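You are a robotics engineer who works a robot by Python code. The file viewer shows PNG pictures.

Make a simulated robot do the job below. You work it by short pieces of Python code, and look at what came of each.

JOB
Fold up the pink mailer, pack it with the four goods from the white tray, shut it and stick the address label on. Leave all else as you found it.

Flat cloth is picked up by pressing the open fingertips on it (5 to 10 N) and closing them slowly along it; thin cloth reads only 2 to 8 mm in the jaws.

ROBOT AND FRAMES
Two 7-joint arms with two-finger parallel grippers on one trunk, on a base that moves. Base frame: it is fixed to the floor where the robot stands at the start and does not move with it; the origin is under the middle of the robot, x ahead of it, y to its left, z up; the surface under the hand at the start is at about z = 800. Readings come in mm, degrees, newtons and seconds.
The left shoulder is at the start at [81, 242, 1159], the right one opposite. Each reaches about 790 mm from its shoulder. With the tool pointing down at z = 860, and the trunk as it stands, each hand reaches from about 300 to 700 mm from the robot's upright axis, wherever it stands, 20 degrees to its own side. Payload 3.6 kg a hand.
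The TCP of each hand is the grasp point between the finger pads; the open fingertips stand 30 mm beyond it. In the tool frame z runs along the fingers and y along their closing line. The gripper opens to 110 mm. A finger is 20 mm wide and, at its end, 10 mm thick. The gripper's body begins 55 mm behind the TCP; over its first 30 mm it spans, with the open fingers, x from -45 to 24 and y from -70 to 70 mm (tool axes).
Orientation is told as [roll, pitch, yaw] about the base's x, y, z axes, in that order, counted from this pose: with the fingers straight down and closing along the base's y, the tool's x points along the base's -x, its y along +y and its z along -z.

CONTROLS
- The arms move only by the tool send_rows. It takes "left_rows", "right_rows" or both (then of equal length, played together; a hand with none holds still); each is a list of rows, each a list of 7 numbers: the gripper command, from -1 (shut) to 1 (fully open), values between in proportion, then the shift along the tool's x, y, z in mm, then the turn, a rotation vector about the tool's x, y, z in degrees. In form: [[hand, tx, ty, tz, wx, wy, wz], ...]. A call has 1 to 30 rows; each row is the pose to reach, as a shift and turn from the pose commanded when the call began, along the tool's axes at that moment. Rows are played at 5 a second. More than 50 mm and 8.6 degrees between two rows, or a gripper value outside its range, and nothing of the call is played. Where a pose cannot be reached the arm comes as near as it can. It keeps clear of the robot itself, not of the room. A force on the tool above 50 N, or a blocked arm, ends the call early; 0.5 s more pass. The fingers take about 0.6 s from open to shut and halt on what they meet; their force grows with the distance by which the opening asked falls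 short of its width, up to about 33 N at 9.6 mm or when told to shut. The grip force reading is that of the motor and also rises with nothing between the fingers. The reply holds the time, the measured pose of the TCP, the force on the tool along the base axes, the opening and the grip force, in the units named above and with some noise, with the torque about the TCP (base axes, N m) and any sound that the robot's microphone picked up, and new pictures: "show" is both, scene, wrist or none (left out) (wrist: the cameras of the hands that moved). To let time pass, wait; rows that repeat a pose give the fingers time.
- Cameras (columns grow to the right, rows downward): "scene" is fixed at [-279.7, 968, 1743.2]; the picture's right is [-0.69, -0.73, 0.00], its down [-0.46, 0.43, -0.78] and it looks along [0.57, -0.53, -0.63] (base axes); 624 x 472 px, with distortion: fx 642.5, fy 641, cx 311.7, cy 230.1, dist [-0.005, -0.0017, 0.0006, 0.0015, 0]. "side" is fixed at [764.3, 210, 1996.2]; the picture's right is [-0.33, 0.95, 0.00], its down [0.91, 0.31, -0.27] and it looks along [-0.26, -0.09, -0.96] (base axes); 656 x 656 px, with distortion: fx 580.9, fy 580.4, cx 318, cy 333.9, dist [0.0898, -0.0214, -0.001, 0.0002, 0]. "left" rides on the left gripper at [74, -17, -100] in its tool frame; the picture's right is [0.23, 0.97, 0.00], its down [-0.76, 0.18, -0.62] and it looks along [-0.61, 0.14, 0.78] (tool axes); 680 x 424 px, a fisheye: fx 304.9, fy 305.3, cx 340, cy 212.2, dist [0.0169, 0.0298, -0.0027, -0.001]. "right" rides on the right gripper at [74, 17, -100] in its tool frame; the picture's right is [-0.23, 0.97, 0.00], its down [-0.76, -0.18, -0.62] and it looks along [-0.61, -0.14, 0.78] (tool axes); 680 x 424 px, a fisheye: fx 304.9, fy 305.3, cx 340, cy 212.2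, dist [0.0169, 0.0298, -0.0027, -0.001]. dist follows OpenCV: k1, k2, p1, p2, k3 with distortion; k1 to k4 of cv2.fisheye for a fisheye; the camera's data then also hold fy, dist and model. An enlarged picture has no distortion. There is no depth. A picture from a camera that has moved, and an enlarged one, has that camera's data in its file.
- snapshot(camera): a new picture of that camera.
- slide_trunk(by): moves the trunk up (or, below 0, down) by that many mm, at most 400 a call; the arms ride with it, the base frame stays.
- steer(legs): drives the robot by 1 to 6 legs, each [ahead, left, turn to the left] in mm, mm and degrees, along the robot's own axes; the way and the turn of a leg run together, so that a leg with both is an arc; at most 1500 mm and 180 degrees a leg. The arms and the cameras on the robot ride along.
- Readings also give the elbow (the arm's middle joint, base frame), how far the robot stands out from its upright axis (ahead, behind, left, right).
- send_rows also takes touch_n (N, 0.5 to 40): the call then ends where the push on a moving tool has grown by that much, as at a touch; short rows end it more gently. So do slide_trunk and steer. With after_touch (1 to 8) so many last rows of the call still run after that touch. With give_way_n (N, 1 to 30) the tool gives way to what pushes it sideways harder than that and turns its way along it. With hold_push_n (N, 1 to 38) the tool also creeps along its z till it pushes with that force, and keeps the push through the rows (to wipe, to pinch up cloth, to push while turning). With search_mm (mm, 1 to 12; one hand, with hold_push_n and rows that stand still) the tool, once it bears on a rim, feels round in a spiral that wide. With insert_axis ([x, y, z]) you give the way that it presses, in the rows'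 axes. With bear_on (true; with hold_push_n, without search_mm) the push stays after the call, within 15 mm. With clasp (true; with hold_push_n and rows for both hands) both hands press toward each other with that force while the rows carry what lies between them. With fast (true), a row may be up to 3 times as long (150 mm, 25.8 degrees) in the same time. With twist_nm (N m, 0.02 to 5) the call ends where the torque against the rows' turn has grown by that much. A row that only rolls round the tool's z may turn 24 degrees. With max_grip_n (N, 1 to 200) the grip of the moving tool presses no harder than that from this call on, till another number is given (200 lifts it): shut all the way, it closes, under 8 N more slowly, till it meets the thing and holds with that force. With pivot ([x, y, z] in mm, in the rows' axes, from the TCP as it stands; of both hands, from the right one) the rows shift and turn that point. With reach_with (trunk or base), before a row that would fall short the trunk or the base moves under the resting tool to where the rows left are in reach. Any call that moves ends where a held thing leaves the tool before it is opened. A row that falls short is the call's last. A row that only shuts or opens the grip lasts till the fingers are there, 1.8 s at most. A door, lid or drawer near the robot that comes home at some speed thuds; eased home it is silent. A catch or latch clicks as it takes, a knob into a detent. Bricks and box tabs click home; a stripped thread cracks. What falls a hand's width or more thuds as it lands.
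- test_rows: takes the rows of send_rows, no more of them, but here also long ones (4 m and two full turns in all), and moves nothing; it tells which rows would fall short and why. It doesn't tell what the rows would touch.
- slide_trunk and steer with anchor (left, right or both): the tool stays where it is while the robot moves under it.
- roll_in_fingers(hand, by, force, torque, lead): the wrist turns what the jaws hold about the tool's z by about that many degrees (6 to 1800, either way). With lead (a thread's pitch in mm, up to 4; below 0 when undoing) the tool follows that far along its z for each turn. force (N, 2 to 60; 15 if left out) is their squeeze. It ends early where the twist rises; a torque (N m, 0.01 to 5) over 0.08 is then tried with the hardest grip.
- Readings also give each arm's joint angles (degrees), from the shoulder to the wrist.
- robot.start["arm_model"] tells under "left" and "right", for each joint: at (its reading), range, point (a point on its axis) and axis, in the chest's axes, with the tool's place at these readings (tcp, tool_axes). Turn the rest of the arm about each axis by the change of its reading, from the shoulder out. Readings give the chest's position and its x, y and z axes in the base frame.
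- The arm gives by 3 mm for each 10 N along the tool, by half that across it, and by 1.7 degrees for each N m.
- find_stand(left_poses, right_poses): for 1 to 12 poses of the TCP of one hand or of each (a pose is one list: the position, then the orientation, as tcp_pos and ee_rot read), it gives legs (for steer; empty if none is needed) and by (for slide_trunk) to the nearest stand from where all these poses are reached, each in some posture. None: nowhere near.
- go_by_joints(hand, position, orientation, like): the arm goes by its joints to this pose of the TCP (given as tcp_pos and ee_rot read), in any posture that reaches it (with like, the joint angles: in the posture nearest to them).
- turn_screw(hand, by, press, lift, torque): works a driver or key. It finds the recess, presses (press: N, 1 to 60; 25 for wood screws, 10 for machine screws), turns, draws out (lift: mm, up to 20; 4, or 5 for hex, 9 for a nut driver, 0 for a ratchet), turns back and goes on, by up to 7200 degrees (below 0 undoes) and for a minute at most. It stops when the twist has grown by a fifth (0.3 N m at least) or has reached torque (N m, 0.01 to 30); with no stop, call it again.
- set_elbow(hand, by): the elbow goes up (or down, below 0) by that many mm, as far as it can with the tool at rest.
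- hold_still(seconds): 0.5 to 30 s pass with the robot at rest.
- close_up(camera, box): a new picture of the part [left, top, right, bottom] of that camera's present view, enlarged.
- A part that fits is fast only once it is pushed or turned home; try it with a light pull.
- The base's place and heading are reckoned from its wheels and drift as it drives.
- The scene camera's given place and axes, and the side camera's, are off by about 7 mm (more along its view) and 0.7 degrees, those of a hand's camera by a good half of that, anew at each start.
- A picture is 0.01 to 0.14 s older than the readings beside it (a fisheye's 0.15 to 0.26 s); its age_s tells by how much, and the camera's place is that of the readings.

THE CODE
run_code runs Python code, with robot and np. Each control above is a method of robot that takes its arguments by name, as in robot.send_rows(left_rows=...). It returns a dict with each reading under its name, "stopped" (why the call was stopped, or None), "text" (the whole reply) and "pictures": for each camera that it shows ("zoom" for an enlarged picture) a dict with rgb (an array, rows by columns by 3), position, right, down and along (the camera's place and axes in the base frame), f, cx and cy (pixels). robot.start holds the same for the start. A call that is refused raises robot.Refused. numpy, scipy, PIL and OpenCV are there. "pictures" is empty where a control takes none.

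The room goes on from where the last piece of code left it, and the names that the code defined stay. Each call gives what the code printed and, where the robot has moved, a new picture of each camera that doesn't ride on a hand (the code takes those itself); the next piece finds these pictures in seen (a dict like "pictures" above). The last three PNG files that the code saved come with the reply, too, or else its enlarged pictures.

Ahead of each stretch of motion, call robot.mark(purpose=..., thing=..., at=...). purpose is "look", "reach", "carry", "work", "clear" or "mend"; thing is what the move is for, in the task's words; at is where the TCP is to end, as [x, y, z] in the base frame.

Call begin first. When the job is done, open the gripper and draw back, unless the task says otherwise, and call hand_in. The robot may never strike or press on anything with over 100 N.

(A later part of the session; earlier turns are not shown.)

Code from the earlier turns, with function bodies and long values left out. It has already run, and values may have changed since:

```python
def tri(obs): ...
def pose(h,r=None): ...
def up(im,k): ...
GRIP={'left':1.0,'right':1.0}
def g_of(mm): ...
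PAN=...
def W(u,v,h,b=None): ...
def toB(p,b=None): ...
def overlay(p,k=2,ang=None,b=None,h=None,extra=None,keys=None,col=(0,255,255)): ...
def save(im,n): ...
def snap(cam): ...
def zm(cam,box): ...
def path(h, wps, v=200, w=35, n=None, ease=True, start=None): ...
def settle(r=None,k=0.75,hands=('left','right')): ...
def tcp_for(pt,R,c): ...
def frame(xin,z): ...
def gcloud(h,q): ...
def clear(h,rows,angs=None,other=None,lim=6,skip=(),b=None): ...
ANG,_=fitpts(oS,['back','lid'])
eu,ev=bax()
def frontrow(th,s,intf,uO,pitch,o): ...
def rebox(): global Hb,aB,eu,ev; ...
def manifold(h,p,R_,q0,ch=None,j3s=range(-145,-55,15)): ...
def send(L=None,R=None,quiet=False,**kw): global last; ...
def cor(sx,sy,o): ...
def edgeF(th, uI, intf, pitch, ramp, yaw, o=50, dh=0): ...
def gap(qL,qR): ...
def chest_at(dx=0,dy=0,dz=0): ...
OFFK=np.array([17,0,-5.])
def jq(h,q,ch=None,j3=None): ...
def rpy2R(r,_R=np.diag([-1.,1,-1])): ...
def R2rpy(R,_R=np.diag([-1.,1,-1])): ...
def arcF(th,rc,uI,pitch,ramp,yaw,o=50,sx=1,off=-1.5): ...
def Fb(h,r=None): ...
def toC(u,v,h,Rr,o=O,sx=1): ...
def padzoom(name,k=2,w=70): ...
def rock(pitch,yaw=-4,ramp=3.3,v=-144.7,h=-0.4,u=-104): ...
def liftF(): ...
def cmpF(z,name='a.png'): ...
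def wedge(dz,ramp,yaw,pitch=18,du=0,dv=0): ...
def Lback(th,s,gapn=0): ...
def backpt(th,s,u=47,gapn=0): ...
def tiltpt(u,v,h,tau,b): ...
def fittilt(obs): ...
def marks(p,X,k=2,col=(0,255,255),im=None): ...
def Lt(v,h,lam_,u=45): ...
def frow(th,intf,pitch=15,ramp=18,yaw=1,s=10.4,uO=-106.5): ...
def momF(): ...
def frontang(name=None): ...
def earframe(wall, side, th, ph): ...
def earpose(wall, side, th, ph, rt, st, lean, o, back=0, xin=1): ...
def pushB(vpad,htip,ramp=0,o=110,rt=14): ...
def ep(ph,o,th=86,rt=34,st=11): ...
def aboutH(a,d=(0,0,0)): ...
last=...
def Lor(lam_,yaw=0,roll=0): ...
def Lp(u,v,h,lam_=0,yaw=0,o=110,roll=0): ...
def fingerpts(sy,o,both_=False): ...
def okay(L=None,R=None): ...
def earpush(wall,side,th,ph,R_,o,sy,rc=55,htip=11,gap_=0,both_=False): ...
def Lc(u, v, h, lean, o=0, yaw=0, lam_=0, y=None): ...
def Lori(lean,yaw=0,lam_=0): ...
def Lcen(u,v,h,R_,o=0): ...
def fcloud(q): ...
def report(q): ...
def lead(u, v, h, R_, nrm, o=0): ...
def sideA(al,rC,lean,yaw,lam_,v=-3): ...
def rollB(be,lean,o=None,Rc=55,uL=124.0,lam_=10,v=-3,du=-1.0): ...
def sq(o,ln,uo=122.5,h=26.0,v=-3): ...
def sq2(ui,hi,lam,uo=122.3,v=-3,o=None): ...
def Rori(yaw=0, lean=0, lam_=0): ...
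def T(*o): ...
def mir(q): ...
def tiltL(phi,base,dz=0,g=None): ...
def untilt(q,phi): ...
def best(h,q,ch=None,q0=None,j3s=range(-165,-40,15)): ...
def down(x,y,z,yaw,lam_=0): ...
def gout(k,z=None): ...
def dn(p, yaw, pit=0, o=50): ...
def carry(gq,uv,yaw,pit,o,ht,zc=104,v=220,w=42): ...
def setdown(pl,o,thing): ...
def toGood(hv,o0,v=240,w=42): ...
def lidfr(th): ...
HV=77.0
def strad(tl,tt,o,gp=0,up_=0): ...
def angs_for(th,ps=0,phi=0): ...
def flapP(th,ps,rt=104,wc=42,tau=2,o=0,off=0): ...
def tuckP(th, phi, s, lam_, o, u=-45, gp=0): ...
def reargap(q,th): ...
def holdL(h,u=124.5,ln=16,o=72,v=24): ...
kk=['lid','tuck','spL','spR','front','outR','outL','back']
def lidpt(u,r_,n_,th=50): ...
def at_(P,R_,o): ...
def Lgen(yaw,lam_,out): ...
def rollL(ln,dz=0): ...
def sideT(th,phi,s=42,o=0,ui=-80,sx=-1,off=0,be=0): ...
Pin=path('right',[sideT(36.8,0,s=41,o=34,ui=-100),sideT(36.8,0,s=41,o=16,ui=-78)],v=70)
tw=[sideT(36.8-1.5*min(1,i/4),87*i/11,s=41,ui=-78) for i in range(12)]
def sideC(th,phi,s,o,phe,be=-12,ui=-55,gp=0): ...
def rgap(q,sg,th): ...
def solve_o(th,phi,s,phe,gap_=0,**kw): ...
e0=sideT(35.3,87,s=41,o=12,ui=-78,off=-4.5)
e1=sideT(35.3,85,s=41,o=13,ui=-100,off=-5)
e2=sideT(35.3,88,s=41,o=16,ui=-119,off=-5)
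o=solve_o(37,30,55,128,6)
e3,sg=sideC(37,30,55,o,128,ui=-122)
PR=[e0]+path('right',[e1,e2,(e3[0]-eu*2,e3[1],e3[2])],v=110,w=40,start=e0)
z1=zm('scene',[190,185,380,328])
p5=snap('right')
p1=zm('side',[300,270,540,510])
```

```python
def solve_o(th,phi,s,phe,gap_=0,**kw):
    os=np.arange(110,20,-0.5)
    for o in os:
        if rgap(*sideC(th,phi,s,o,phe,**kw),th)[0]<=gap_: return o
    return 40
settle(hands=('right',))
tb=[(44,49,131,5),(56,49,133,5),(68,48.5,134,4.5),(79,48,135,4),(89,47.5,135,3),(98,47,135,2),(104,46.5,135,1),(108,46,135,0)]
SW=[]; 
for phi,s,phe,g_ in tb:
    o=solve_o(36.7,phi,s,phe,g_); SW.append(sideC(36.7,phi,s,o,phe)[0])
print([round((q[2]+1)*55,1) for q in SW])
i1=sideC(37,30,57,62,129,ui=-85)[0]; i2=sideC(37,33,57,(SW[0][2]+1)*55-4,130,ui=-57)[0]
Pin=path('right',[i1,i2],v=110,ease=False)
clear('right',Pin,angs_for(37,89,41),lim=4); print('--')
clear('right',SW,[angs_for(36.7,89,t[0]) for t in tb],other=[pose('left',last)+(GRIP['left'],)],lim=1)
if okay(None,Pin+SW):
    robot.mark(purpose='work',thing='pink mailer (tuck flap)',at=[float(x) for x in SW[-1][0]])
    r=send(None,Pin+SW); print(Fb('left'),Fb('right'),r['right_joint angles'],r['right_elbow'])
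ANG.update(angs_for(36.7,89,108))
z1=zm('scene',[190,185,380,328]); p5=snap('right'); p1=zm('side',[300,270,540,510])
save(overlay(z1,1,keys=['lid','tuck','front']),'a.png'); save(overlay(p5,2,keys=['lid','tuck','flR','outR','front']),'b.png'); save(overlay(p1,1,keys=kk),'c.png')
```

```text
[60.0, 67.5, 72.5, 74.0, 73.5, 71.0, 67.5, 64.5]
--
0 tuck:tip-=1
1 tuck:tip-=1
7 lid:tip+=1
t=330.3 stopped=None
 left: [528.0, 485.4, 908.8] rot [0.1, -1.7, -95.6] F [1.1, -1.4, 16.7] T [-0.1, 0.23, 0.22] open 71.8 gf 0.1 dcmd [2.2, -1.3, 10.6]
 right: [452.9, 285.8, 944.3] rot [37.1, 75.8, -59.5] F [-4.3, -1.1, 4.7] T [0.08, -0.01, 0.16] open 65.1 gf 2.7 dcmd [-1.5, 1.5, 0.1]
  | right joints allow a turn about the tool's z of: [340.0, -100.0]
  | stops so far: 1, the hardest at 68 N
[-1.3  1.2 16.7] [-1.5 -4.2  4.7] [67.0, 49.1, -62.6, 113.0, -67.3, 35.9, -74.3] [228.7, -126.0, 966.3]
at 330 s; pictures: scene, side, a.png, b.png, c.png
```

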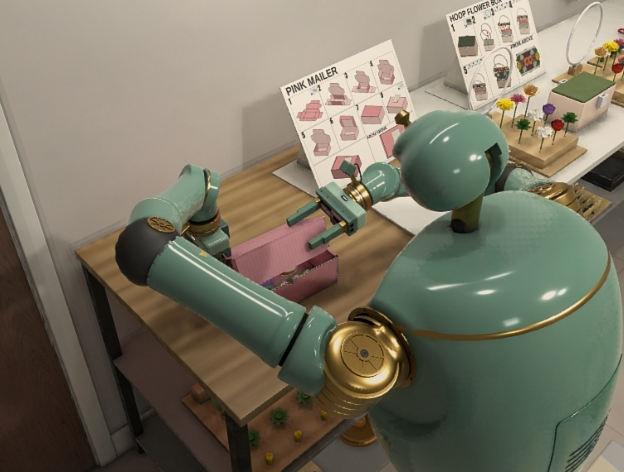

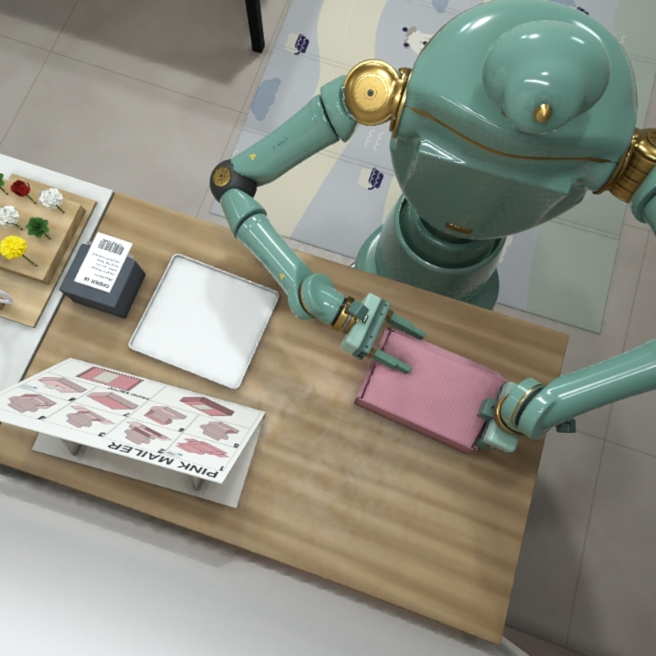

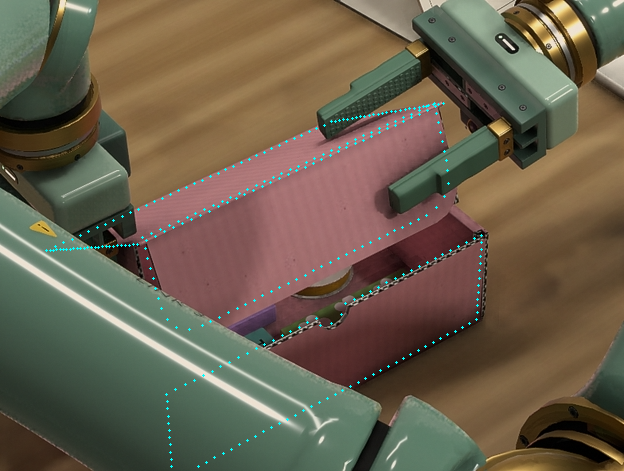

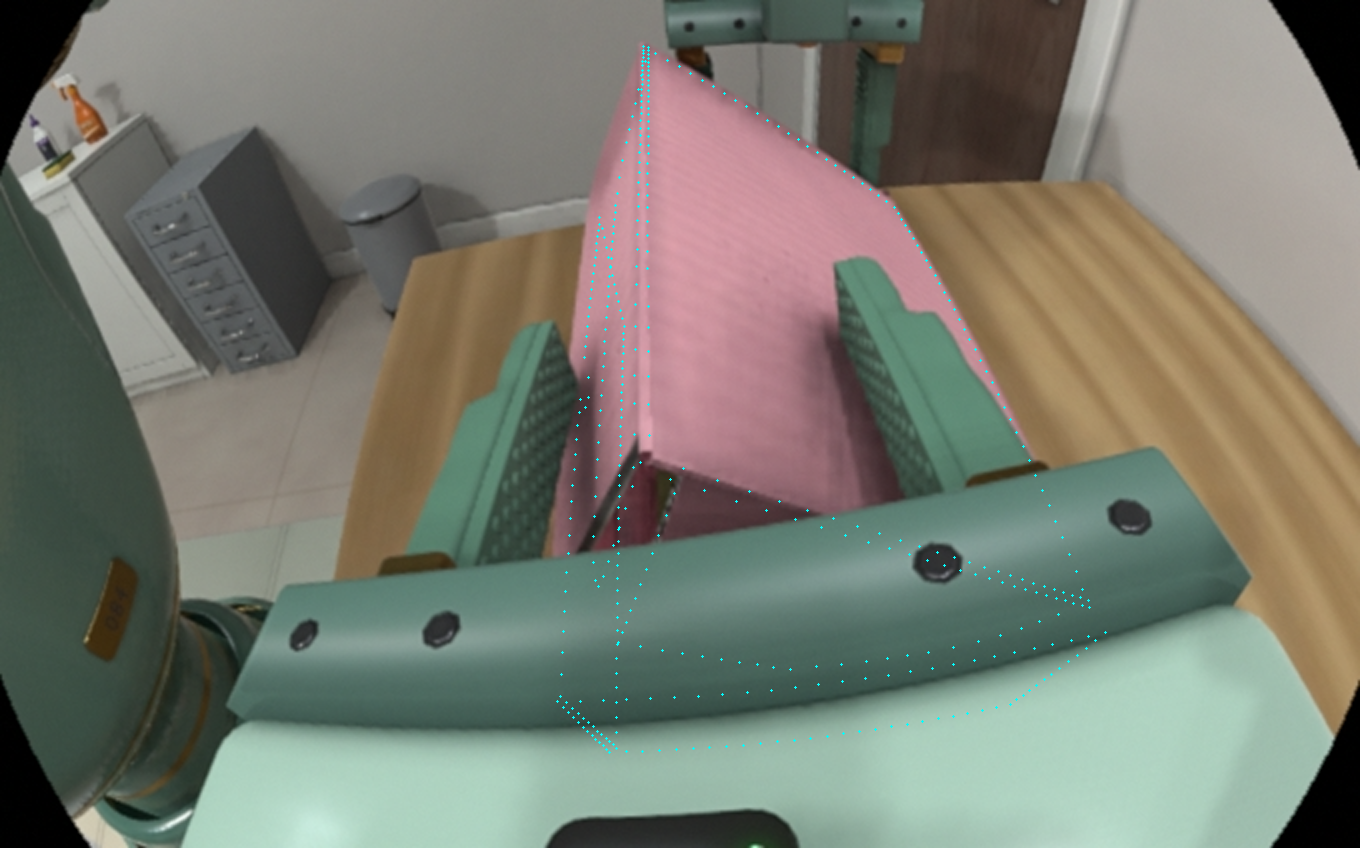

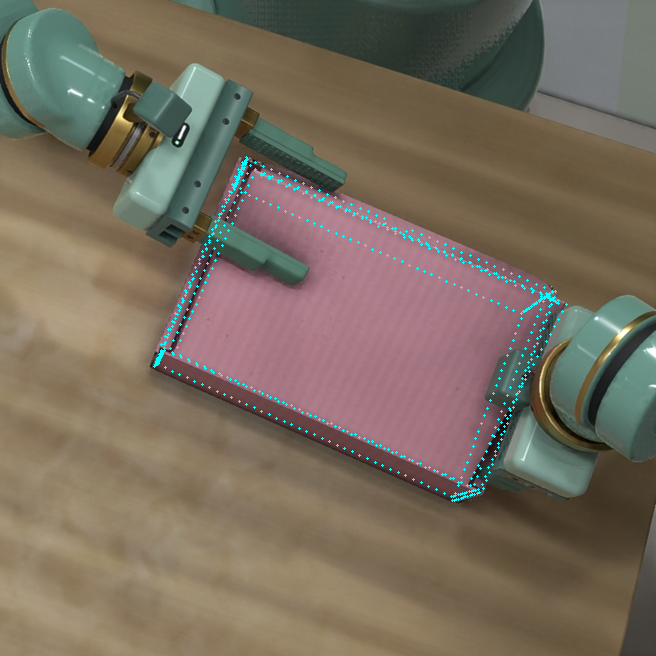

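```python
z2=zm('side',[425,325,505,395]); z3=zm('scene',[255,230,345,298]); z4=zm('right',[250,170,380,290])
ANG.update(angs_for(36.7,89,102))
save(overlay(z2,1,keys=['lid','tuck']),'a.png'); save(overlay(z3,1,keys=['lid','tuck','front']),'b.png'); save(overlay(z4,1,keys=['lid','tuck']),'c.png')
```

```text
at 330 s; pictures: a.png, b.png, c.png
```

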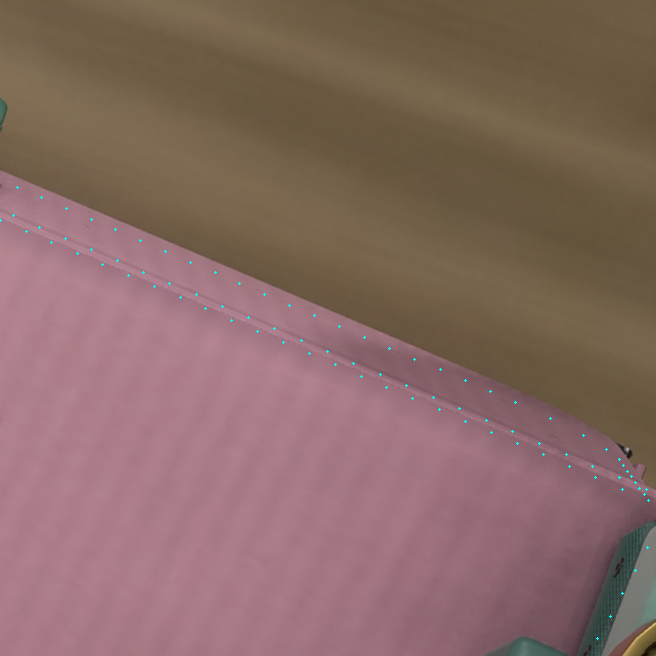

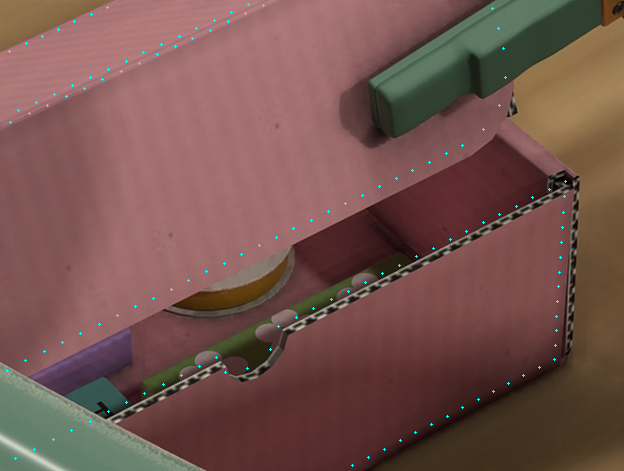

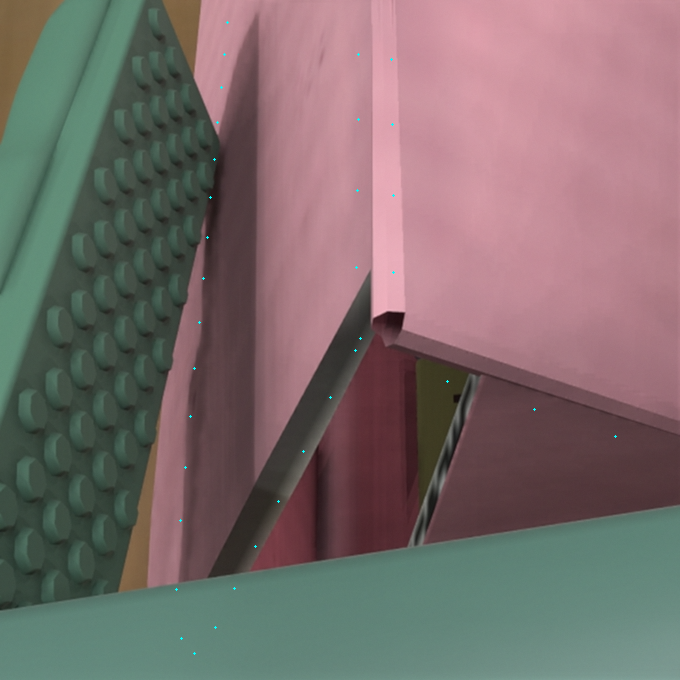

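```python
tb=[(36,111.5,46,136),(34,114,46,137),(31.5,114.5,45.5,137),(29,114.5,45,137),(28.2,114.5,45,137)]
SD=[]
for th_,phi,s,phe in tb:
    o=solve_o(th_,phi,s,phe,-1); SD.append(sideC(th_,phi,s,o,phe)[0])
print([round((q[2]+1)*55,1) for q in SD])
if okay(None,SD):
    robot.mark(purpose='work',thing='pink mailer (tuck flap into the box)',at=[float(x) for x in SD[-1][0]])
    r=send(None,SD); print(Fb('left'),Fb('right'),r['right_joint angles'],r['right_elbow'])
ANG.update(angs_for(29,89,107))
z2=zm('side',[385,310,515,400]); z3=zm('scene',[255,230,345,298]); z4=snap('right')
save(z2['rgb'],'a.png'); save(overlay(z3,1,keys=['lid','tuck','front']),'b.png'); save(overlay(z4,2,keys=['lid','tuck','front']),'c.png')
```

```text
[61.0, 59.0, 58.0, 57.5, 57.5]
t=331.9 stopped=None
 left: [528.0, 485.4, 908.7] rot [0.2, -1.7, -95.7] F [2.0, -0.5, 17.3] T [-0.16, 0.17, 0.22] open 71.8 gf 0.0 dcmd [2.2, -1.3, 10.5]
 right: [445.8, 286.6, 926.6] rot [59.3, 67.9, -38.7] F [-2.8, 1.6, 4.5] T [0.11, -0.08, 0.04] open 58.3 gf 3.2 dcmd [-0.8, 1.5, -0.9]
  | right joints allow a turn about the tool's z of: [360.0, -90.0]
  | stops so far: 1, the hardest at 68 N
[-0.3  2.  17.3] [ 1.3 -2.9  4.5] [62.9, 49.5, -61.9, 114.9, -70.3, 31.9, -82.5] [220.8, -129.3, 958.2]
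at 332 s; pictures: scene, side, a.png, b.png, c.png
```

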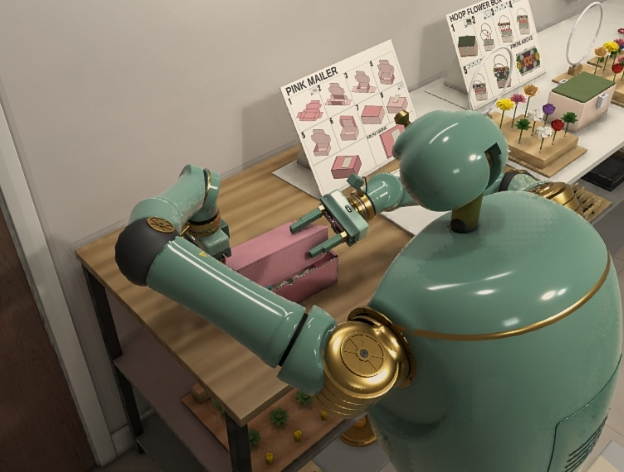

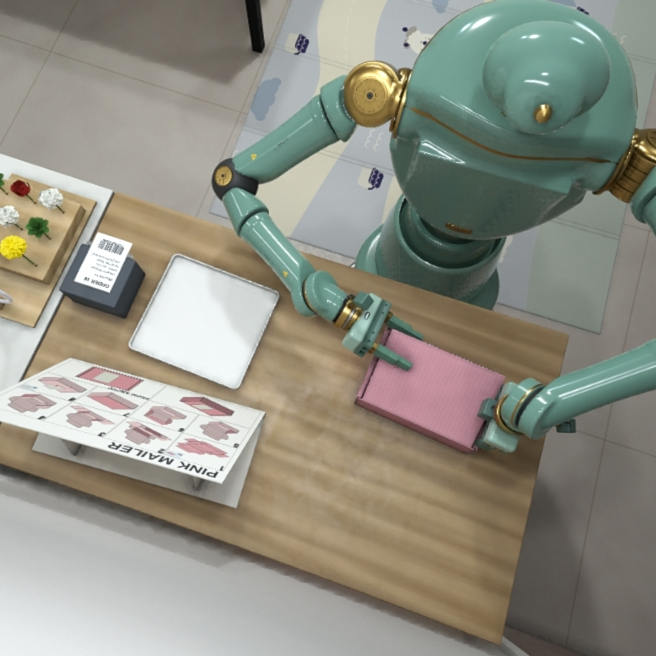

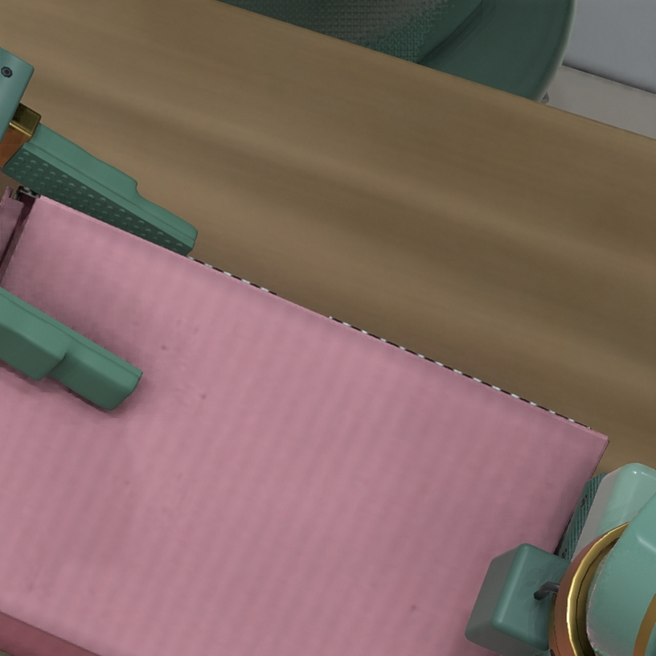

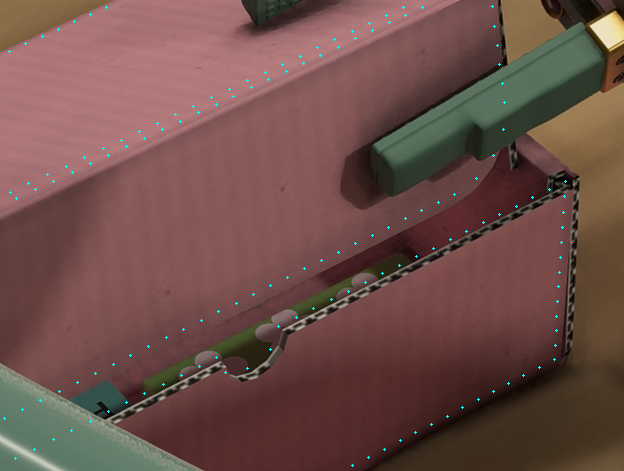

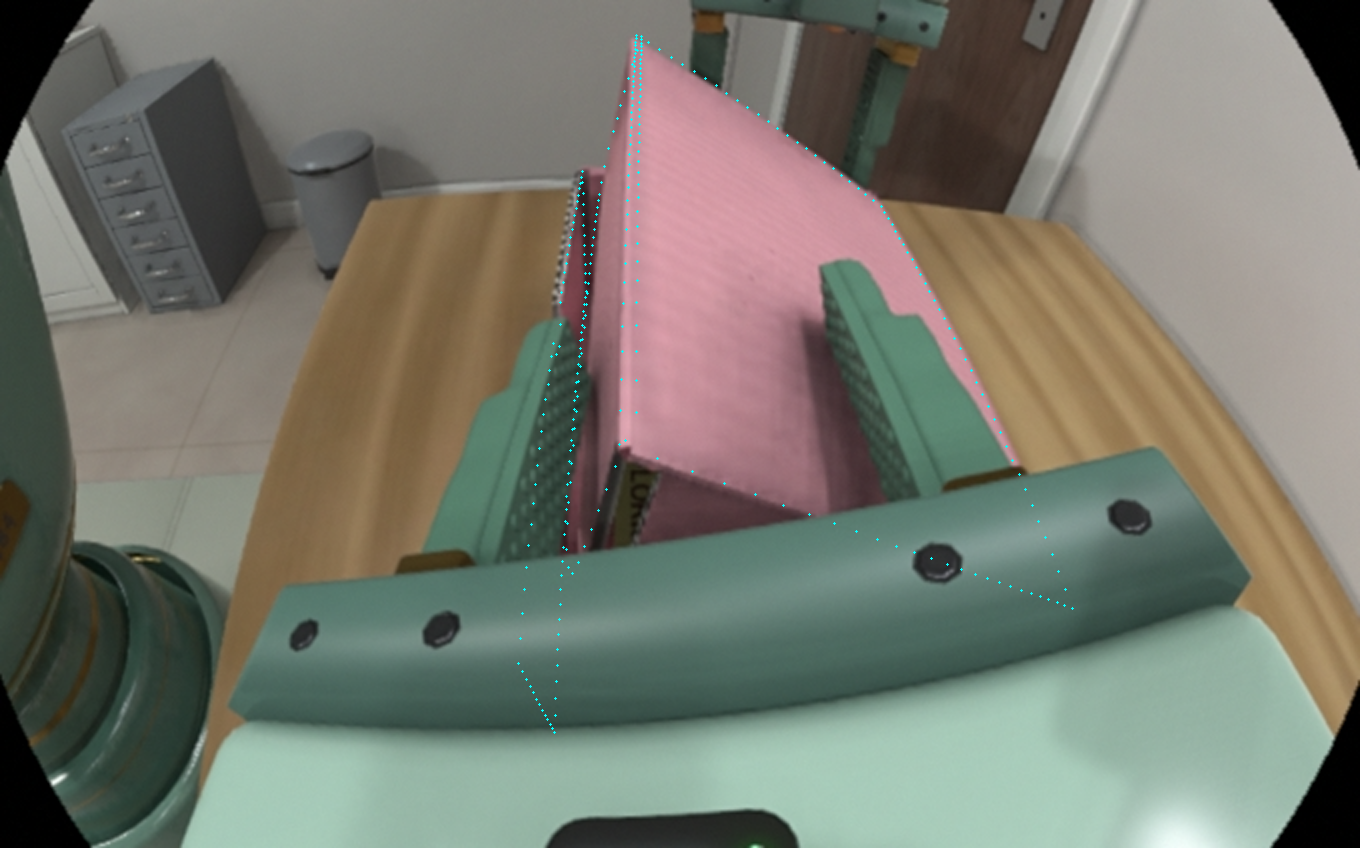

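```python
SD=[]
for th_,phi,s,phe in [(26,113.5,45,137),(23.5,112,45,137)]:
    o=solve_o(th_,phi,s,phe,-1); SD.append(sideC(th_,phi,s,o,phe)[0])
qE=SD[-1]; oE=(qE[2]+1)*55; RE_=qE[1]; sgE=sideC(23.5,112,45,oE,137)[1]
def rearpt(o):
    P=np.array([(x,-sgE*y,30.) for x in (-10,10) for y in (o/2,o/2+10)]); return P[np.argmin((P@RE_.T)[:,2])]
Xr=qE[0]+RE_@rearpt(oE); print(toB(Xr).round(1),oE)
def pressC(th,r_,o,deep=1.0):
    rr,nn=lidfr(th); C=W(toB(Xr)[0],HV,76.5)+rr*r_+nn*(deep-1.5); return (tcp_for(C,RE_,rearpt(o)),RE_,g_of(o))
r0=(Xr-W(0,HV,76.5))@lidfr(23.5)[0]; print(r0)
tb=[(23.3,r0,oE+12,1),(23,r0,oE+26,1),(21,r0,oE+38,1),(16,r0,oE+42,1.3),(10,r0,oE+42,1.6),(5,r0,oE+42,2),(1.5,r0,oE+42,2),(-0.7,r0,oE+42,2),(-0.7,r0,oE+42,2)]
SP=[pressC(*t) for t in tb]
clear('right',SD+SP,[angs_for(t,89,max(90,min(110,90+t*0.55))) for t in [25,22.5]+[t[0] for t in tb]],other=[pose('left',last)+(GRIP['left'],)],lim=6,skip=('lid','tuck'))
print([(oo[0].round(0),oo[1].round(0)) for oo in manifold('right',SP[-1][0]-OFFK,SP[-1][1],last['right_joint angles'],None,j3s=(-60,-90))], gcloud('right',SP[-1])[:,2].min())
if okay(None,SD+SP):
    robot.mark(purpose='work',thing='pink mailer (shut the lid)',at=[float(x) for x in SP[-1][0]])
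    r=send(None,SD+SP[:3]); print(Fb('left'),Fb('right'))
ANG.update(angs_for(21,89,100))
z3=zm('scene',[225,215,355,313]); z4=snap('right')
save(z3['rgb'],'b.png'); save(overlay(z4,2,keys=['lid','tuck','front']),'c.png')
```

```text
[-55.  -10.5 115.1] 58.50000000000001
95.63657501447797
[(array([ 51.,  49., -60., 115., -73.,  29., -93.]), array([ 186., -124.,  920.])), (array([  75.,   53.,  -90.,  115.,  -23.,   15., -128.]), array([ 225., -137.,  988.]))] 830.769873082098
t=333.3 stopped=None
 left: [528.0, 485.3, 908.7] rot [0.2, -1.7, -95.8] F [0.2, 0.9, 18.5] T [-0.12, 0.14, 0.13] open 71.8 gf 0.0 dcmd [2.2, -1.4, 10.5]
 right: [425.9, 286.2, 908.7] rot [65.8, 63.6, -33.0] F [5.1, -0.5, 2.7] T [0.06, -0.12, -0.13] open 97.3 gf 2.6 dcmd [3.5, -1.4, 2.0]
  | right joints allow a turn about the tool's z of: [360.0, -80.0]
  | stops so far: 1, the hardest at 68 N
[ 0.9  0.1 18.5] [0.  5.1 2.7]
at 333 s; pictures: scene, side, b.png, c.png
```

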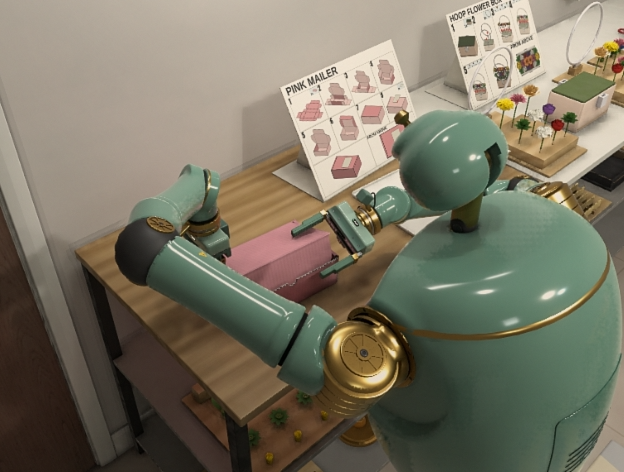

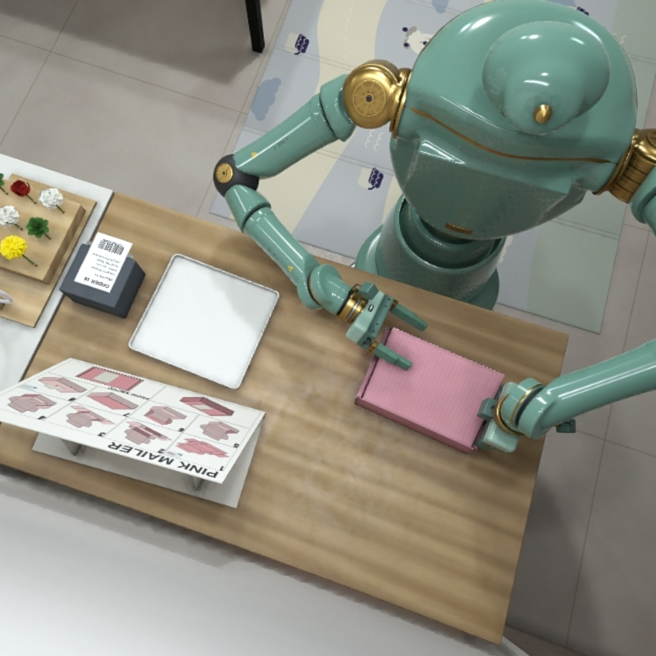

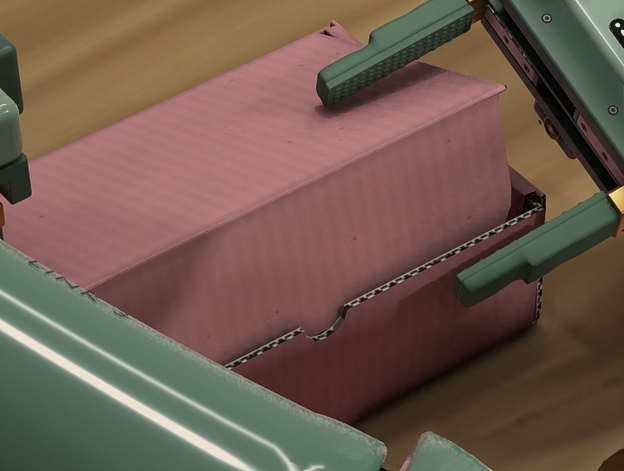

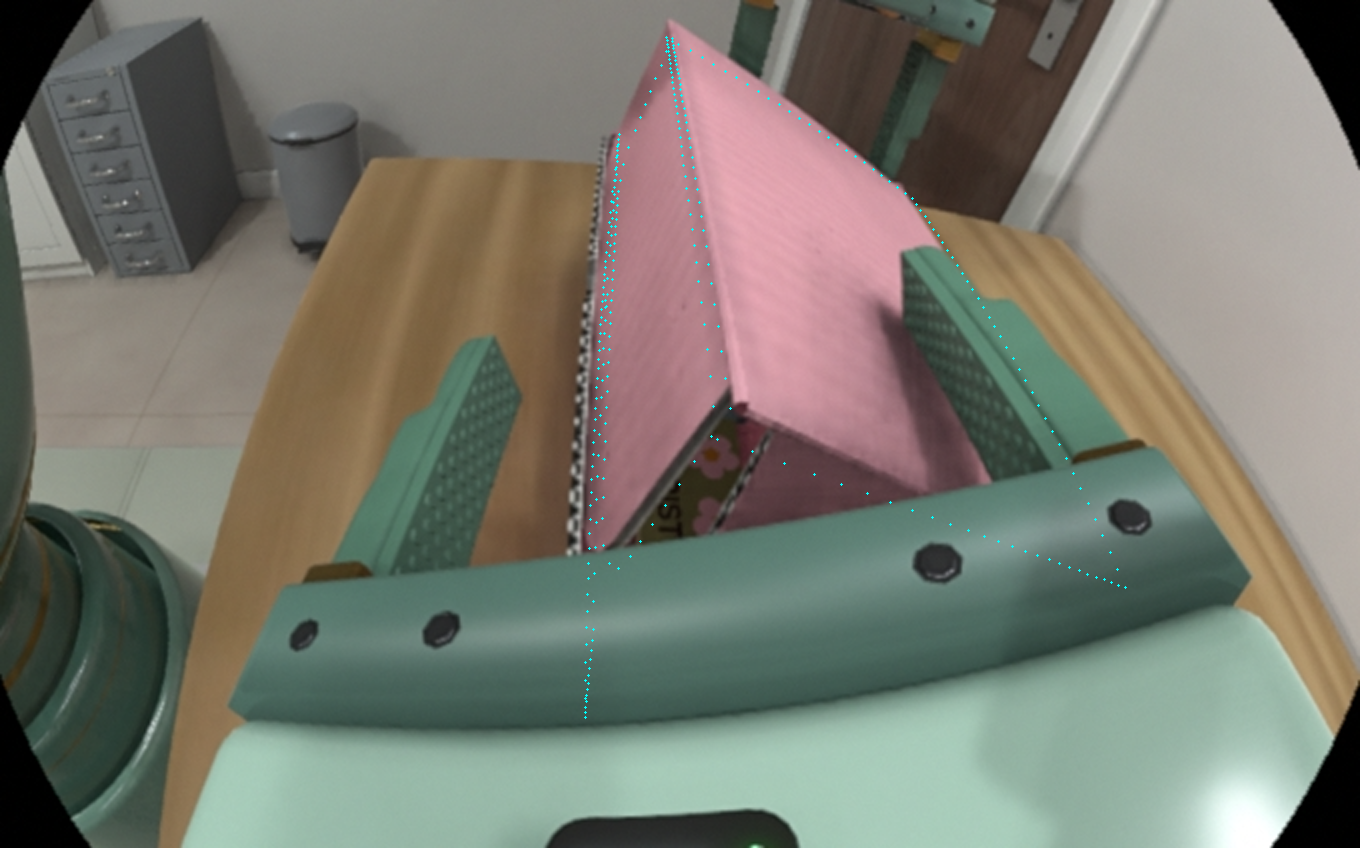

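```python
a=zm('side',[330,290,530,490]); b=zm('scene',[190,185,380,328])
save('a.png',a['rgb']) if False else None
```

```text
(im, n)
at 333 s; pictures: 721_zoom.png, 722_zoom.png
```

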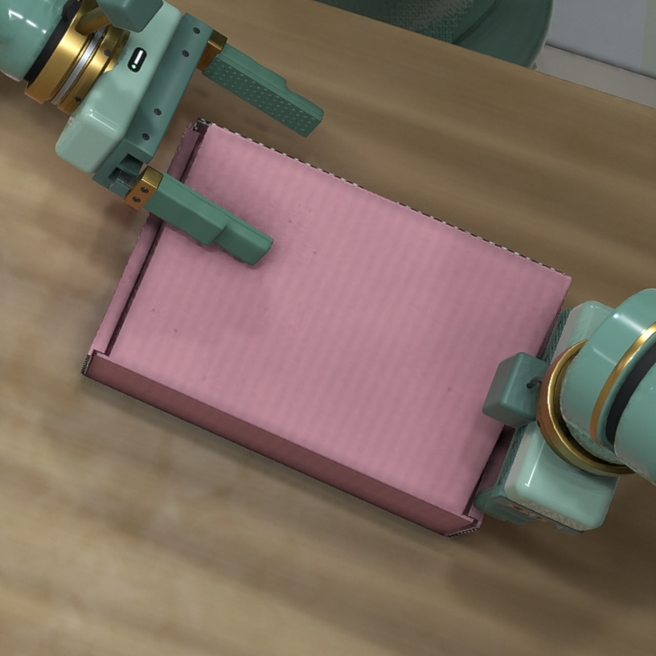

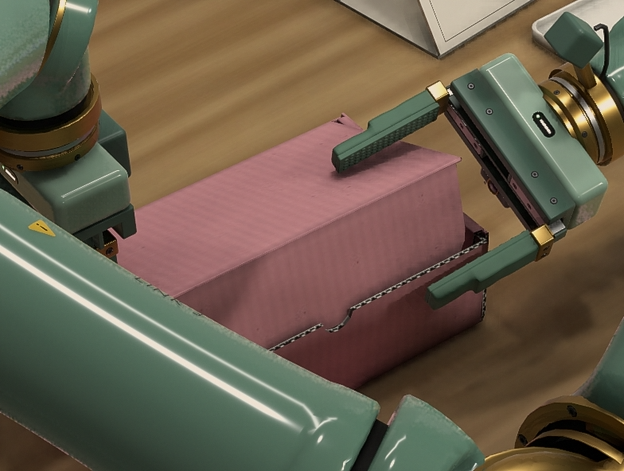

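```python
robot.mark(purpose='work',thing='pink mailer lid',at=list(map(float,SP[-1][0])))
if okay(None,SP[3:]):
    r=send(None,SP[3:])
    print(Fb('left'),Fb('right'))
a=zm('side',[330,290,530,490]); b=zm('scene',[190,185,380,328])
```

```text
t=334.6 stopped=None
 left: [528.0, 485.2, 908.6] rot [0.2, -1.7, -95.8] F [0.0, 0.4, 17.1] T [-0.14, 0.16, 0.09] open 71.8 gf 0.2 dcmd [2.2, -1.5, 10.4]
 right: [413.8, 289.5, 869.4] rot [66.0, 63.6, -32.9] F [1.8, -1.0, 3.2] T [0.11, -0.17, -0.11] open 100.9 gf 1.1 dcmd [-0.3, 1.0, -0.1]
  | right joints allow a turn about the tool's z of: [360.0, -80.0]
  | stops so far: 1, the hardest at 68 N
[ 0.4 -0.  17.1] [-0.8  1.9  3.2]
at 335 s; pictures: scene, side, 725_zoom.png, 726_zoom.png
```

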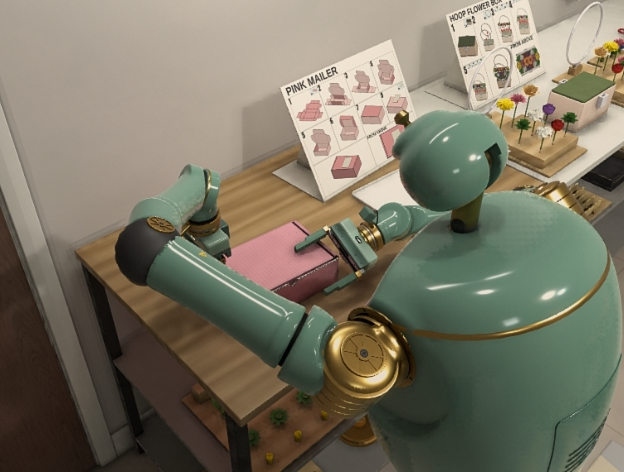

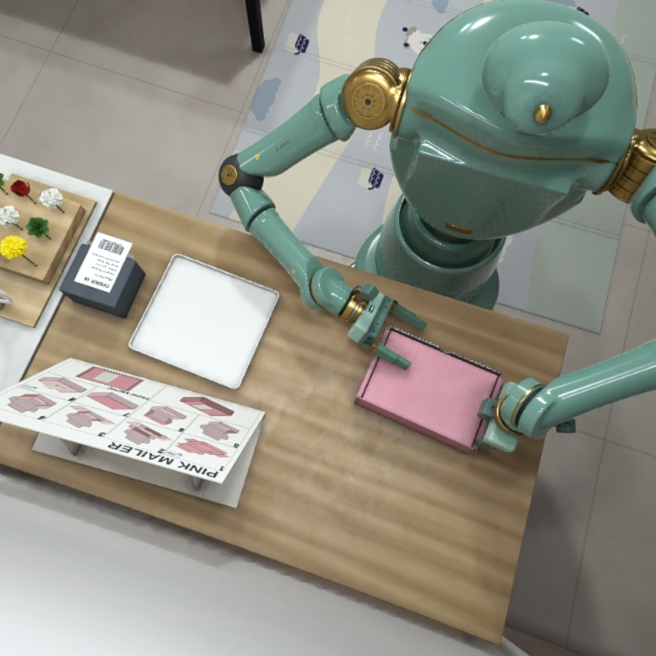

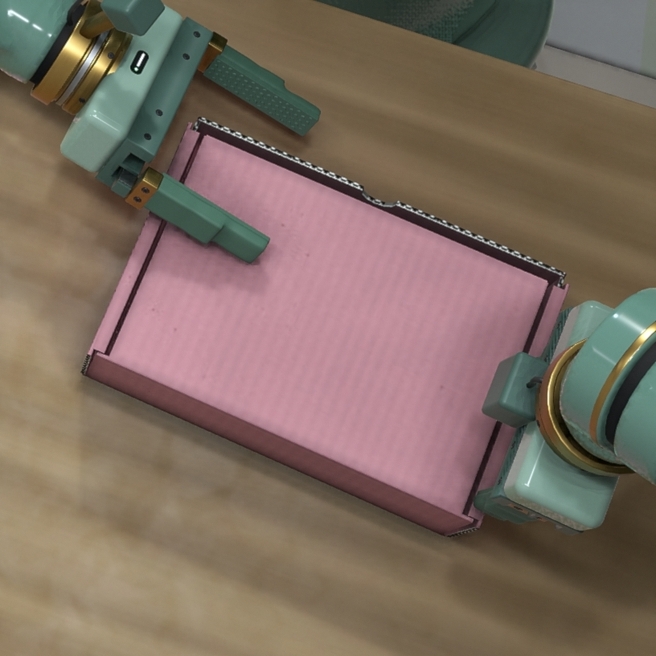

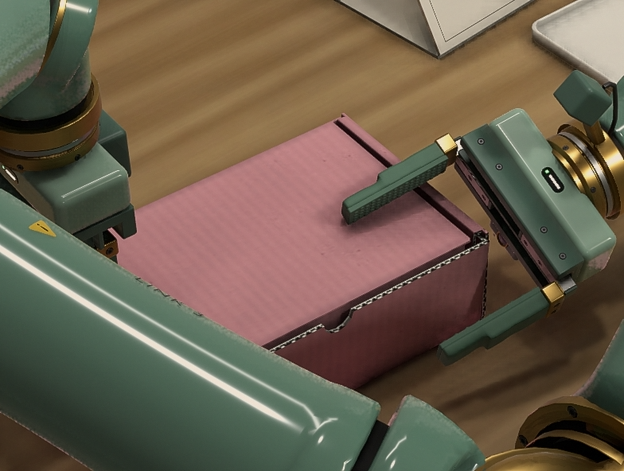

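```python
b=zm('scene',[270,235,350,296]); c=snap('right'); 
print(ANG)
an=angs_for(0,90,90)
save(overlay(b,2,ang=an,keys=['lid','front']) if 'front' in PAN else up(b['rgb'],2),'a.png'); save(up(c['rgb'],2),'b.png'); print(list(PAN))
```

```text
{'base': 0.0, 'front': 88.43251746852494, 'back': 89.3, 'lid': 69.7, 'tuck': 100, 'ebL': 90, 'efL': 90, 'flL': 89, 'outL': 90, 'spL': 90, 'inL': 90, 'ebR': 90, 'efR': 90, 'flR': 89, 'outR': 90, 'spR': 90, 'inR': 90}
['base', 'front', 'back', 'lid', 'tuck', 'ebL', 'efL', 'flL', 'outL', 'spL', 'inL', 'ebR', 'efR', 'flR', 'outR', 'spR', 'inR']
at 335 s; pictures: a.png, b.png
```

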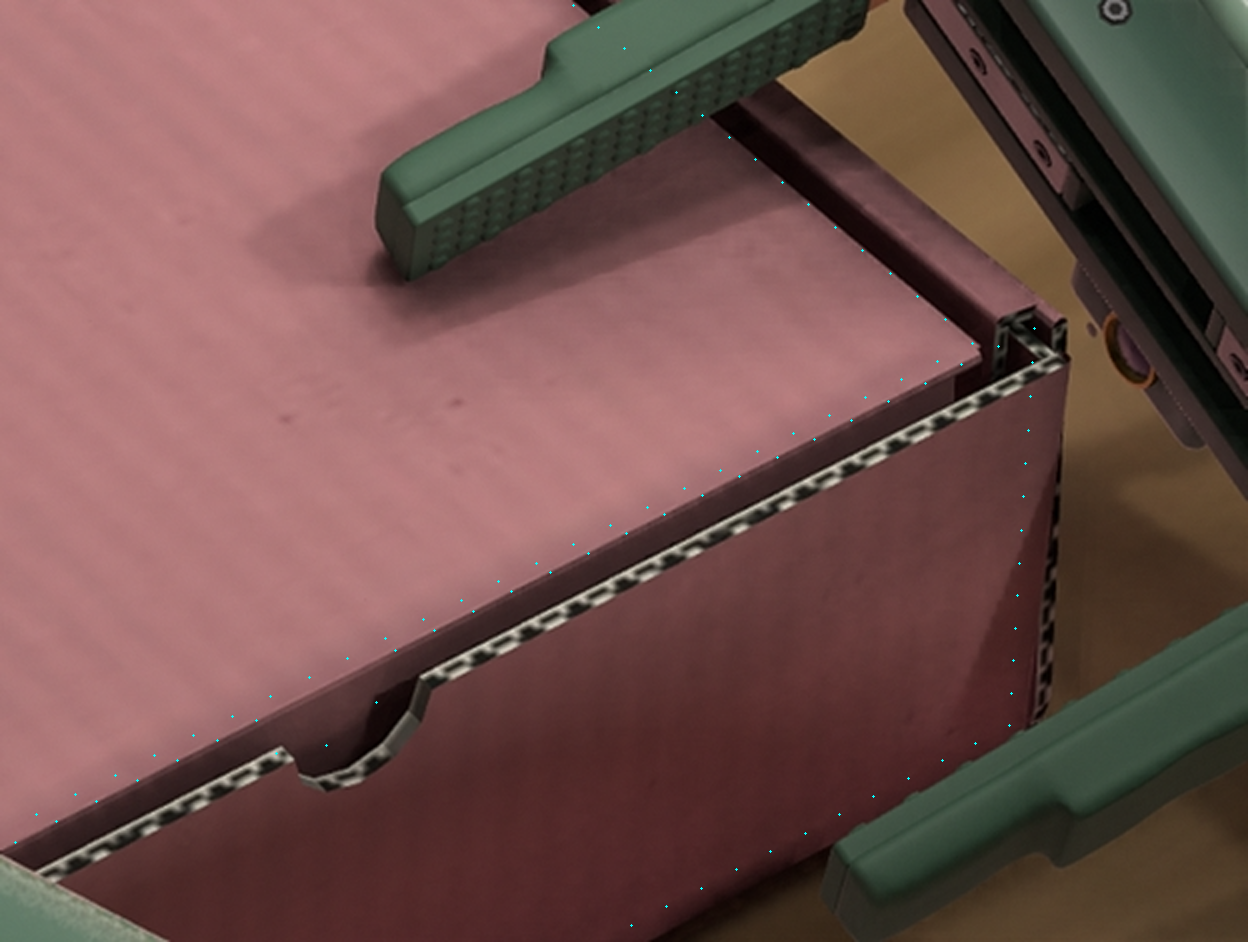

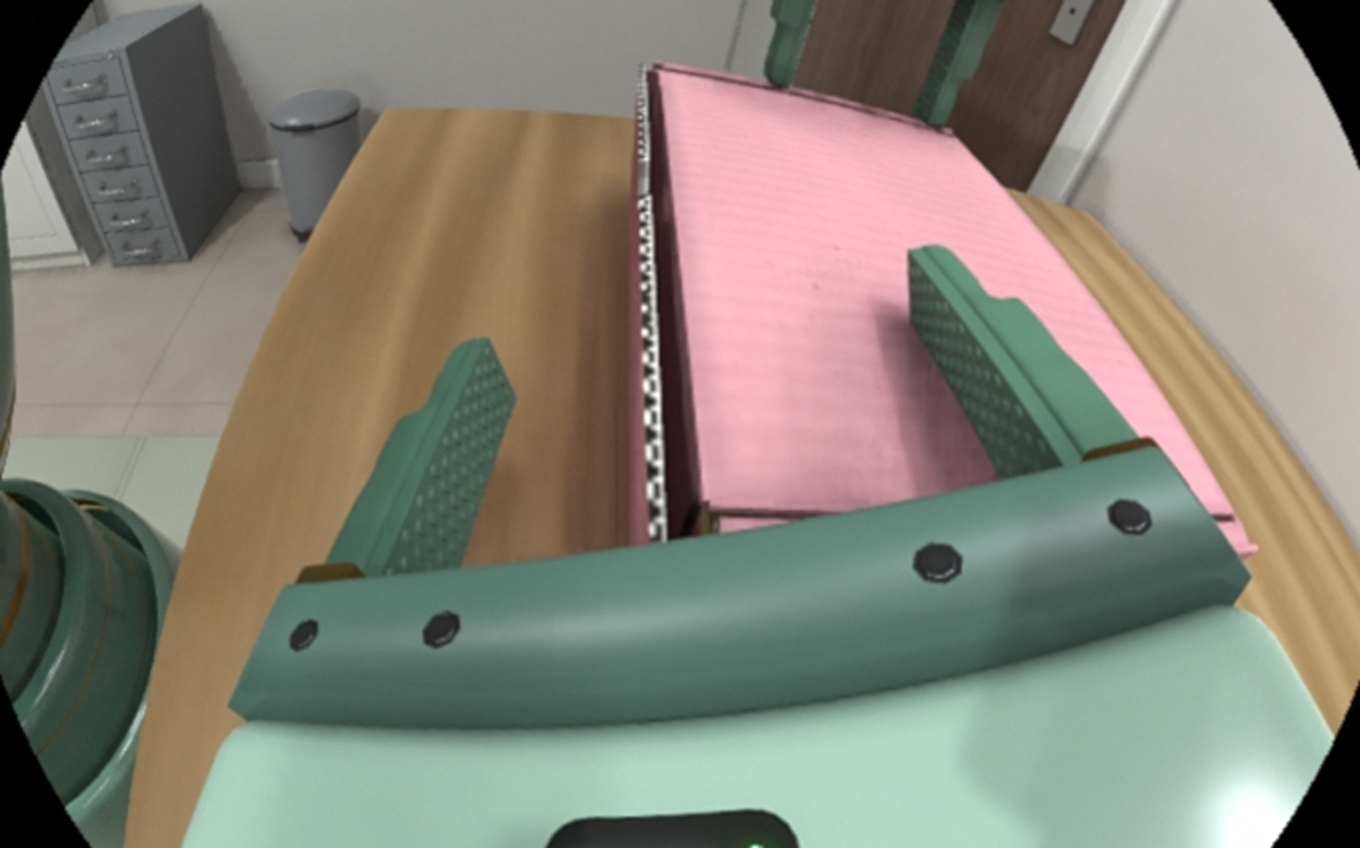

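```python
s1=zm('side',[375,315,415,355]); s2=zm('scene',[315,240,355,270]); cl=snap('left')
save(s1['rgb'],'a.png'); save(s2['rgb'],'b.png'); save(up(cl['rgb'],2),'c.png')
```

```text
at 335 s; pictures: a.png, b.png, c.png
```

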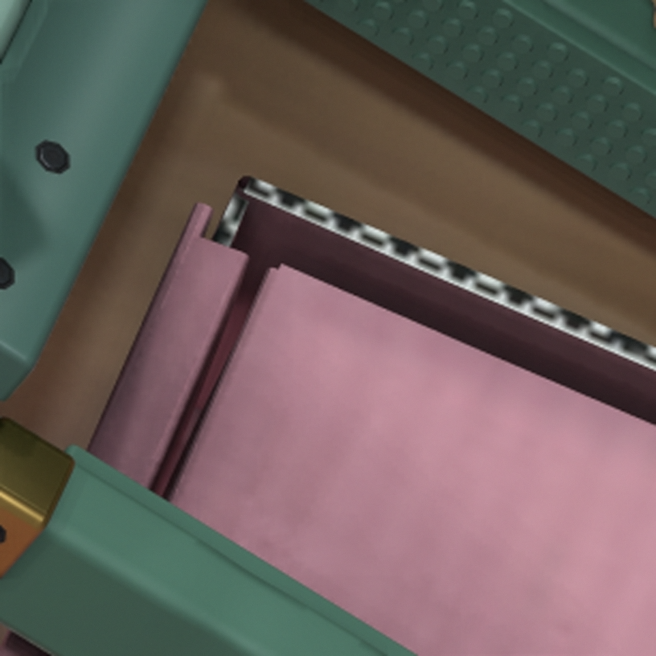

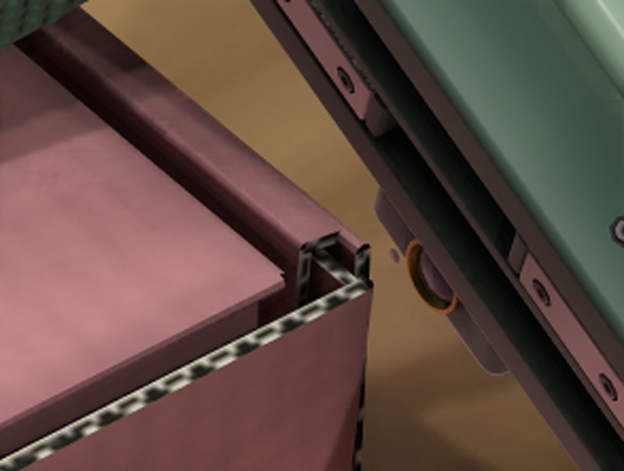

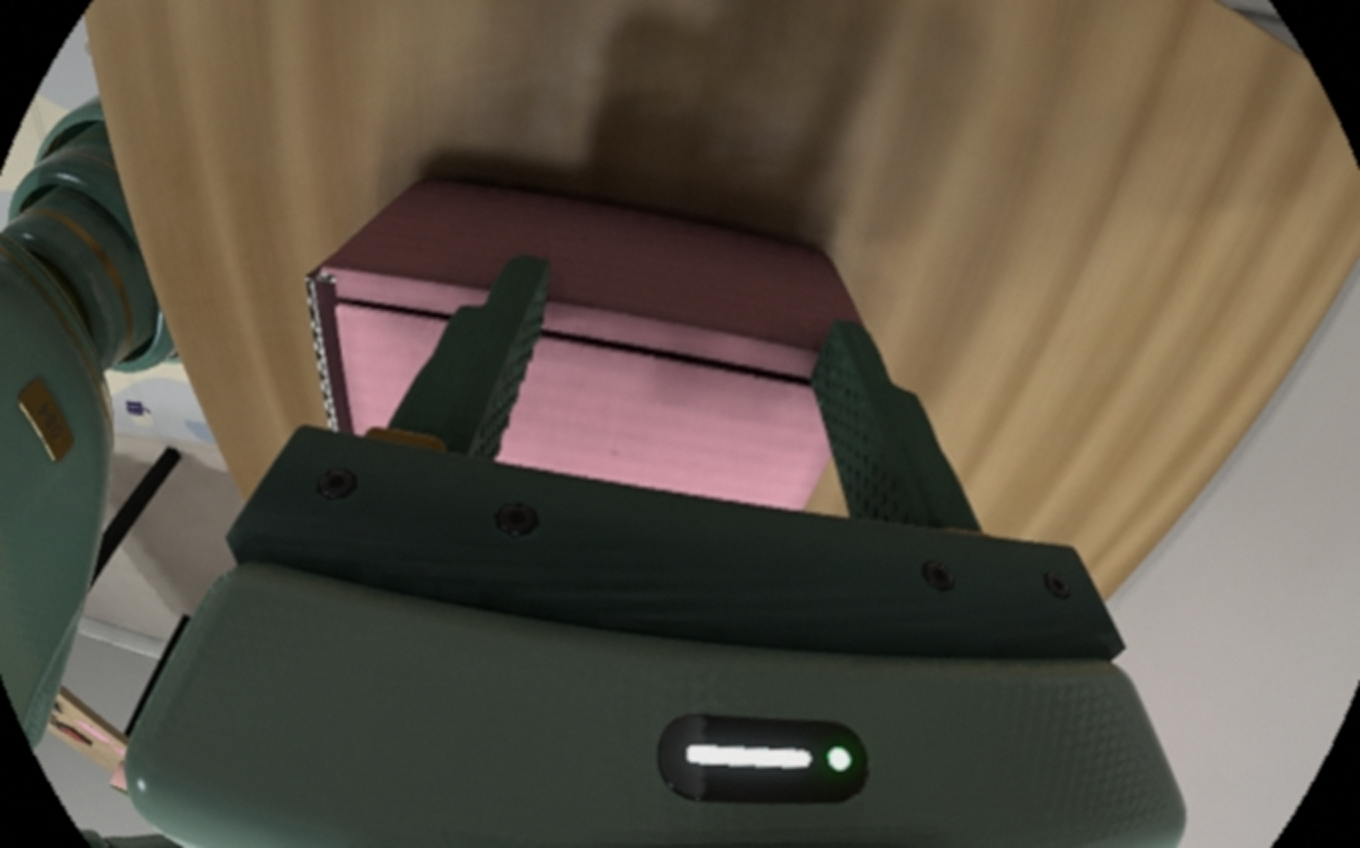

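```python
A_,e1=tri([(s1,279,266),(s2,283,272)]); B_,e2=tri([(s1,248,257),(s2,301,248)]); C_,e3=tri([(s1,207,205),(s2,362,245)]); D_,e4=tri([(s1,248,180),(s2,370,283)])
for n,X,e in (('lid',A_,e1),('spine in',B_,e2),('outer',C_,e3),('front',D_,e4)): print(n,toB(X).round(1),np.round(e,1))
```

```text
lid [-110.5  -73.8   74.6] [0.3 0.3]
spine in [-114.5  -72.7   76.1] [0.2 0.2]
outer [-121.8  -77.    75.8] [0.1 0.1]
front [-118.5  -82.6   74.6] [0.3 0.3]
at 335 s; pictures: none, as the robot has not moved
```

```python
d1=zm('side',[50,220,160,330]); d2=zm('scene',[270,30,430,200]); d3=zm('side',[70,355,150,400])
save(up(d1['rgb'],2),'a.png'); save(up(d2['rgb'],2),'b.png'); save(d3['rgb'],'c.png')
```

```text
at 335 s; pictures: a.png, b.png, c.png
```

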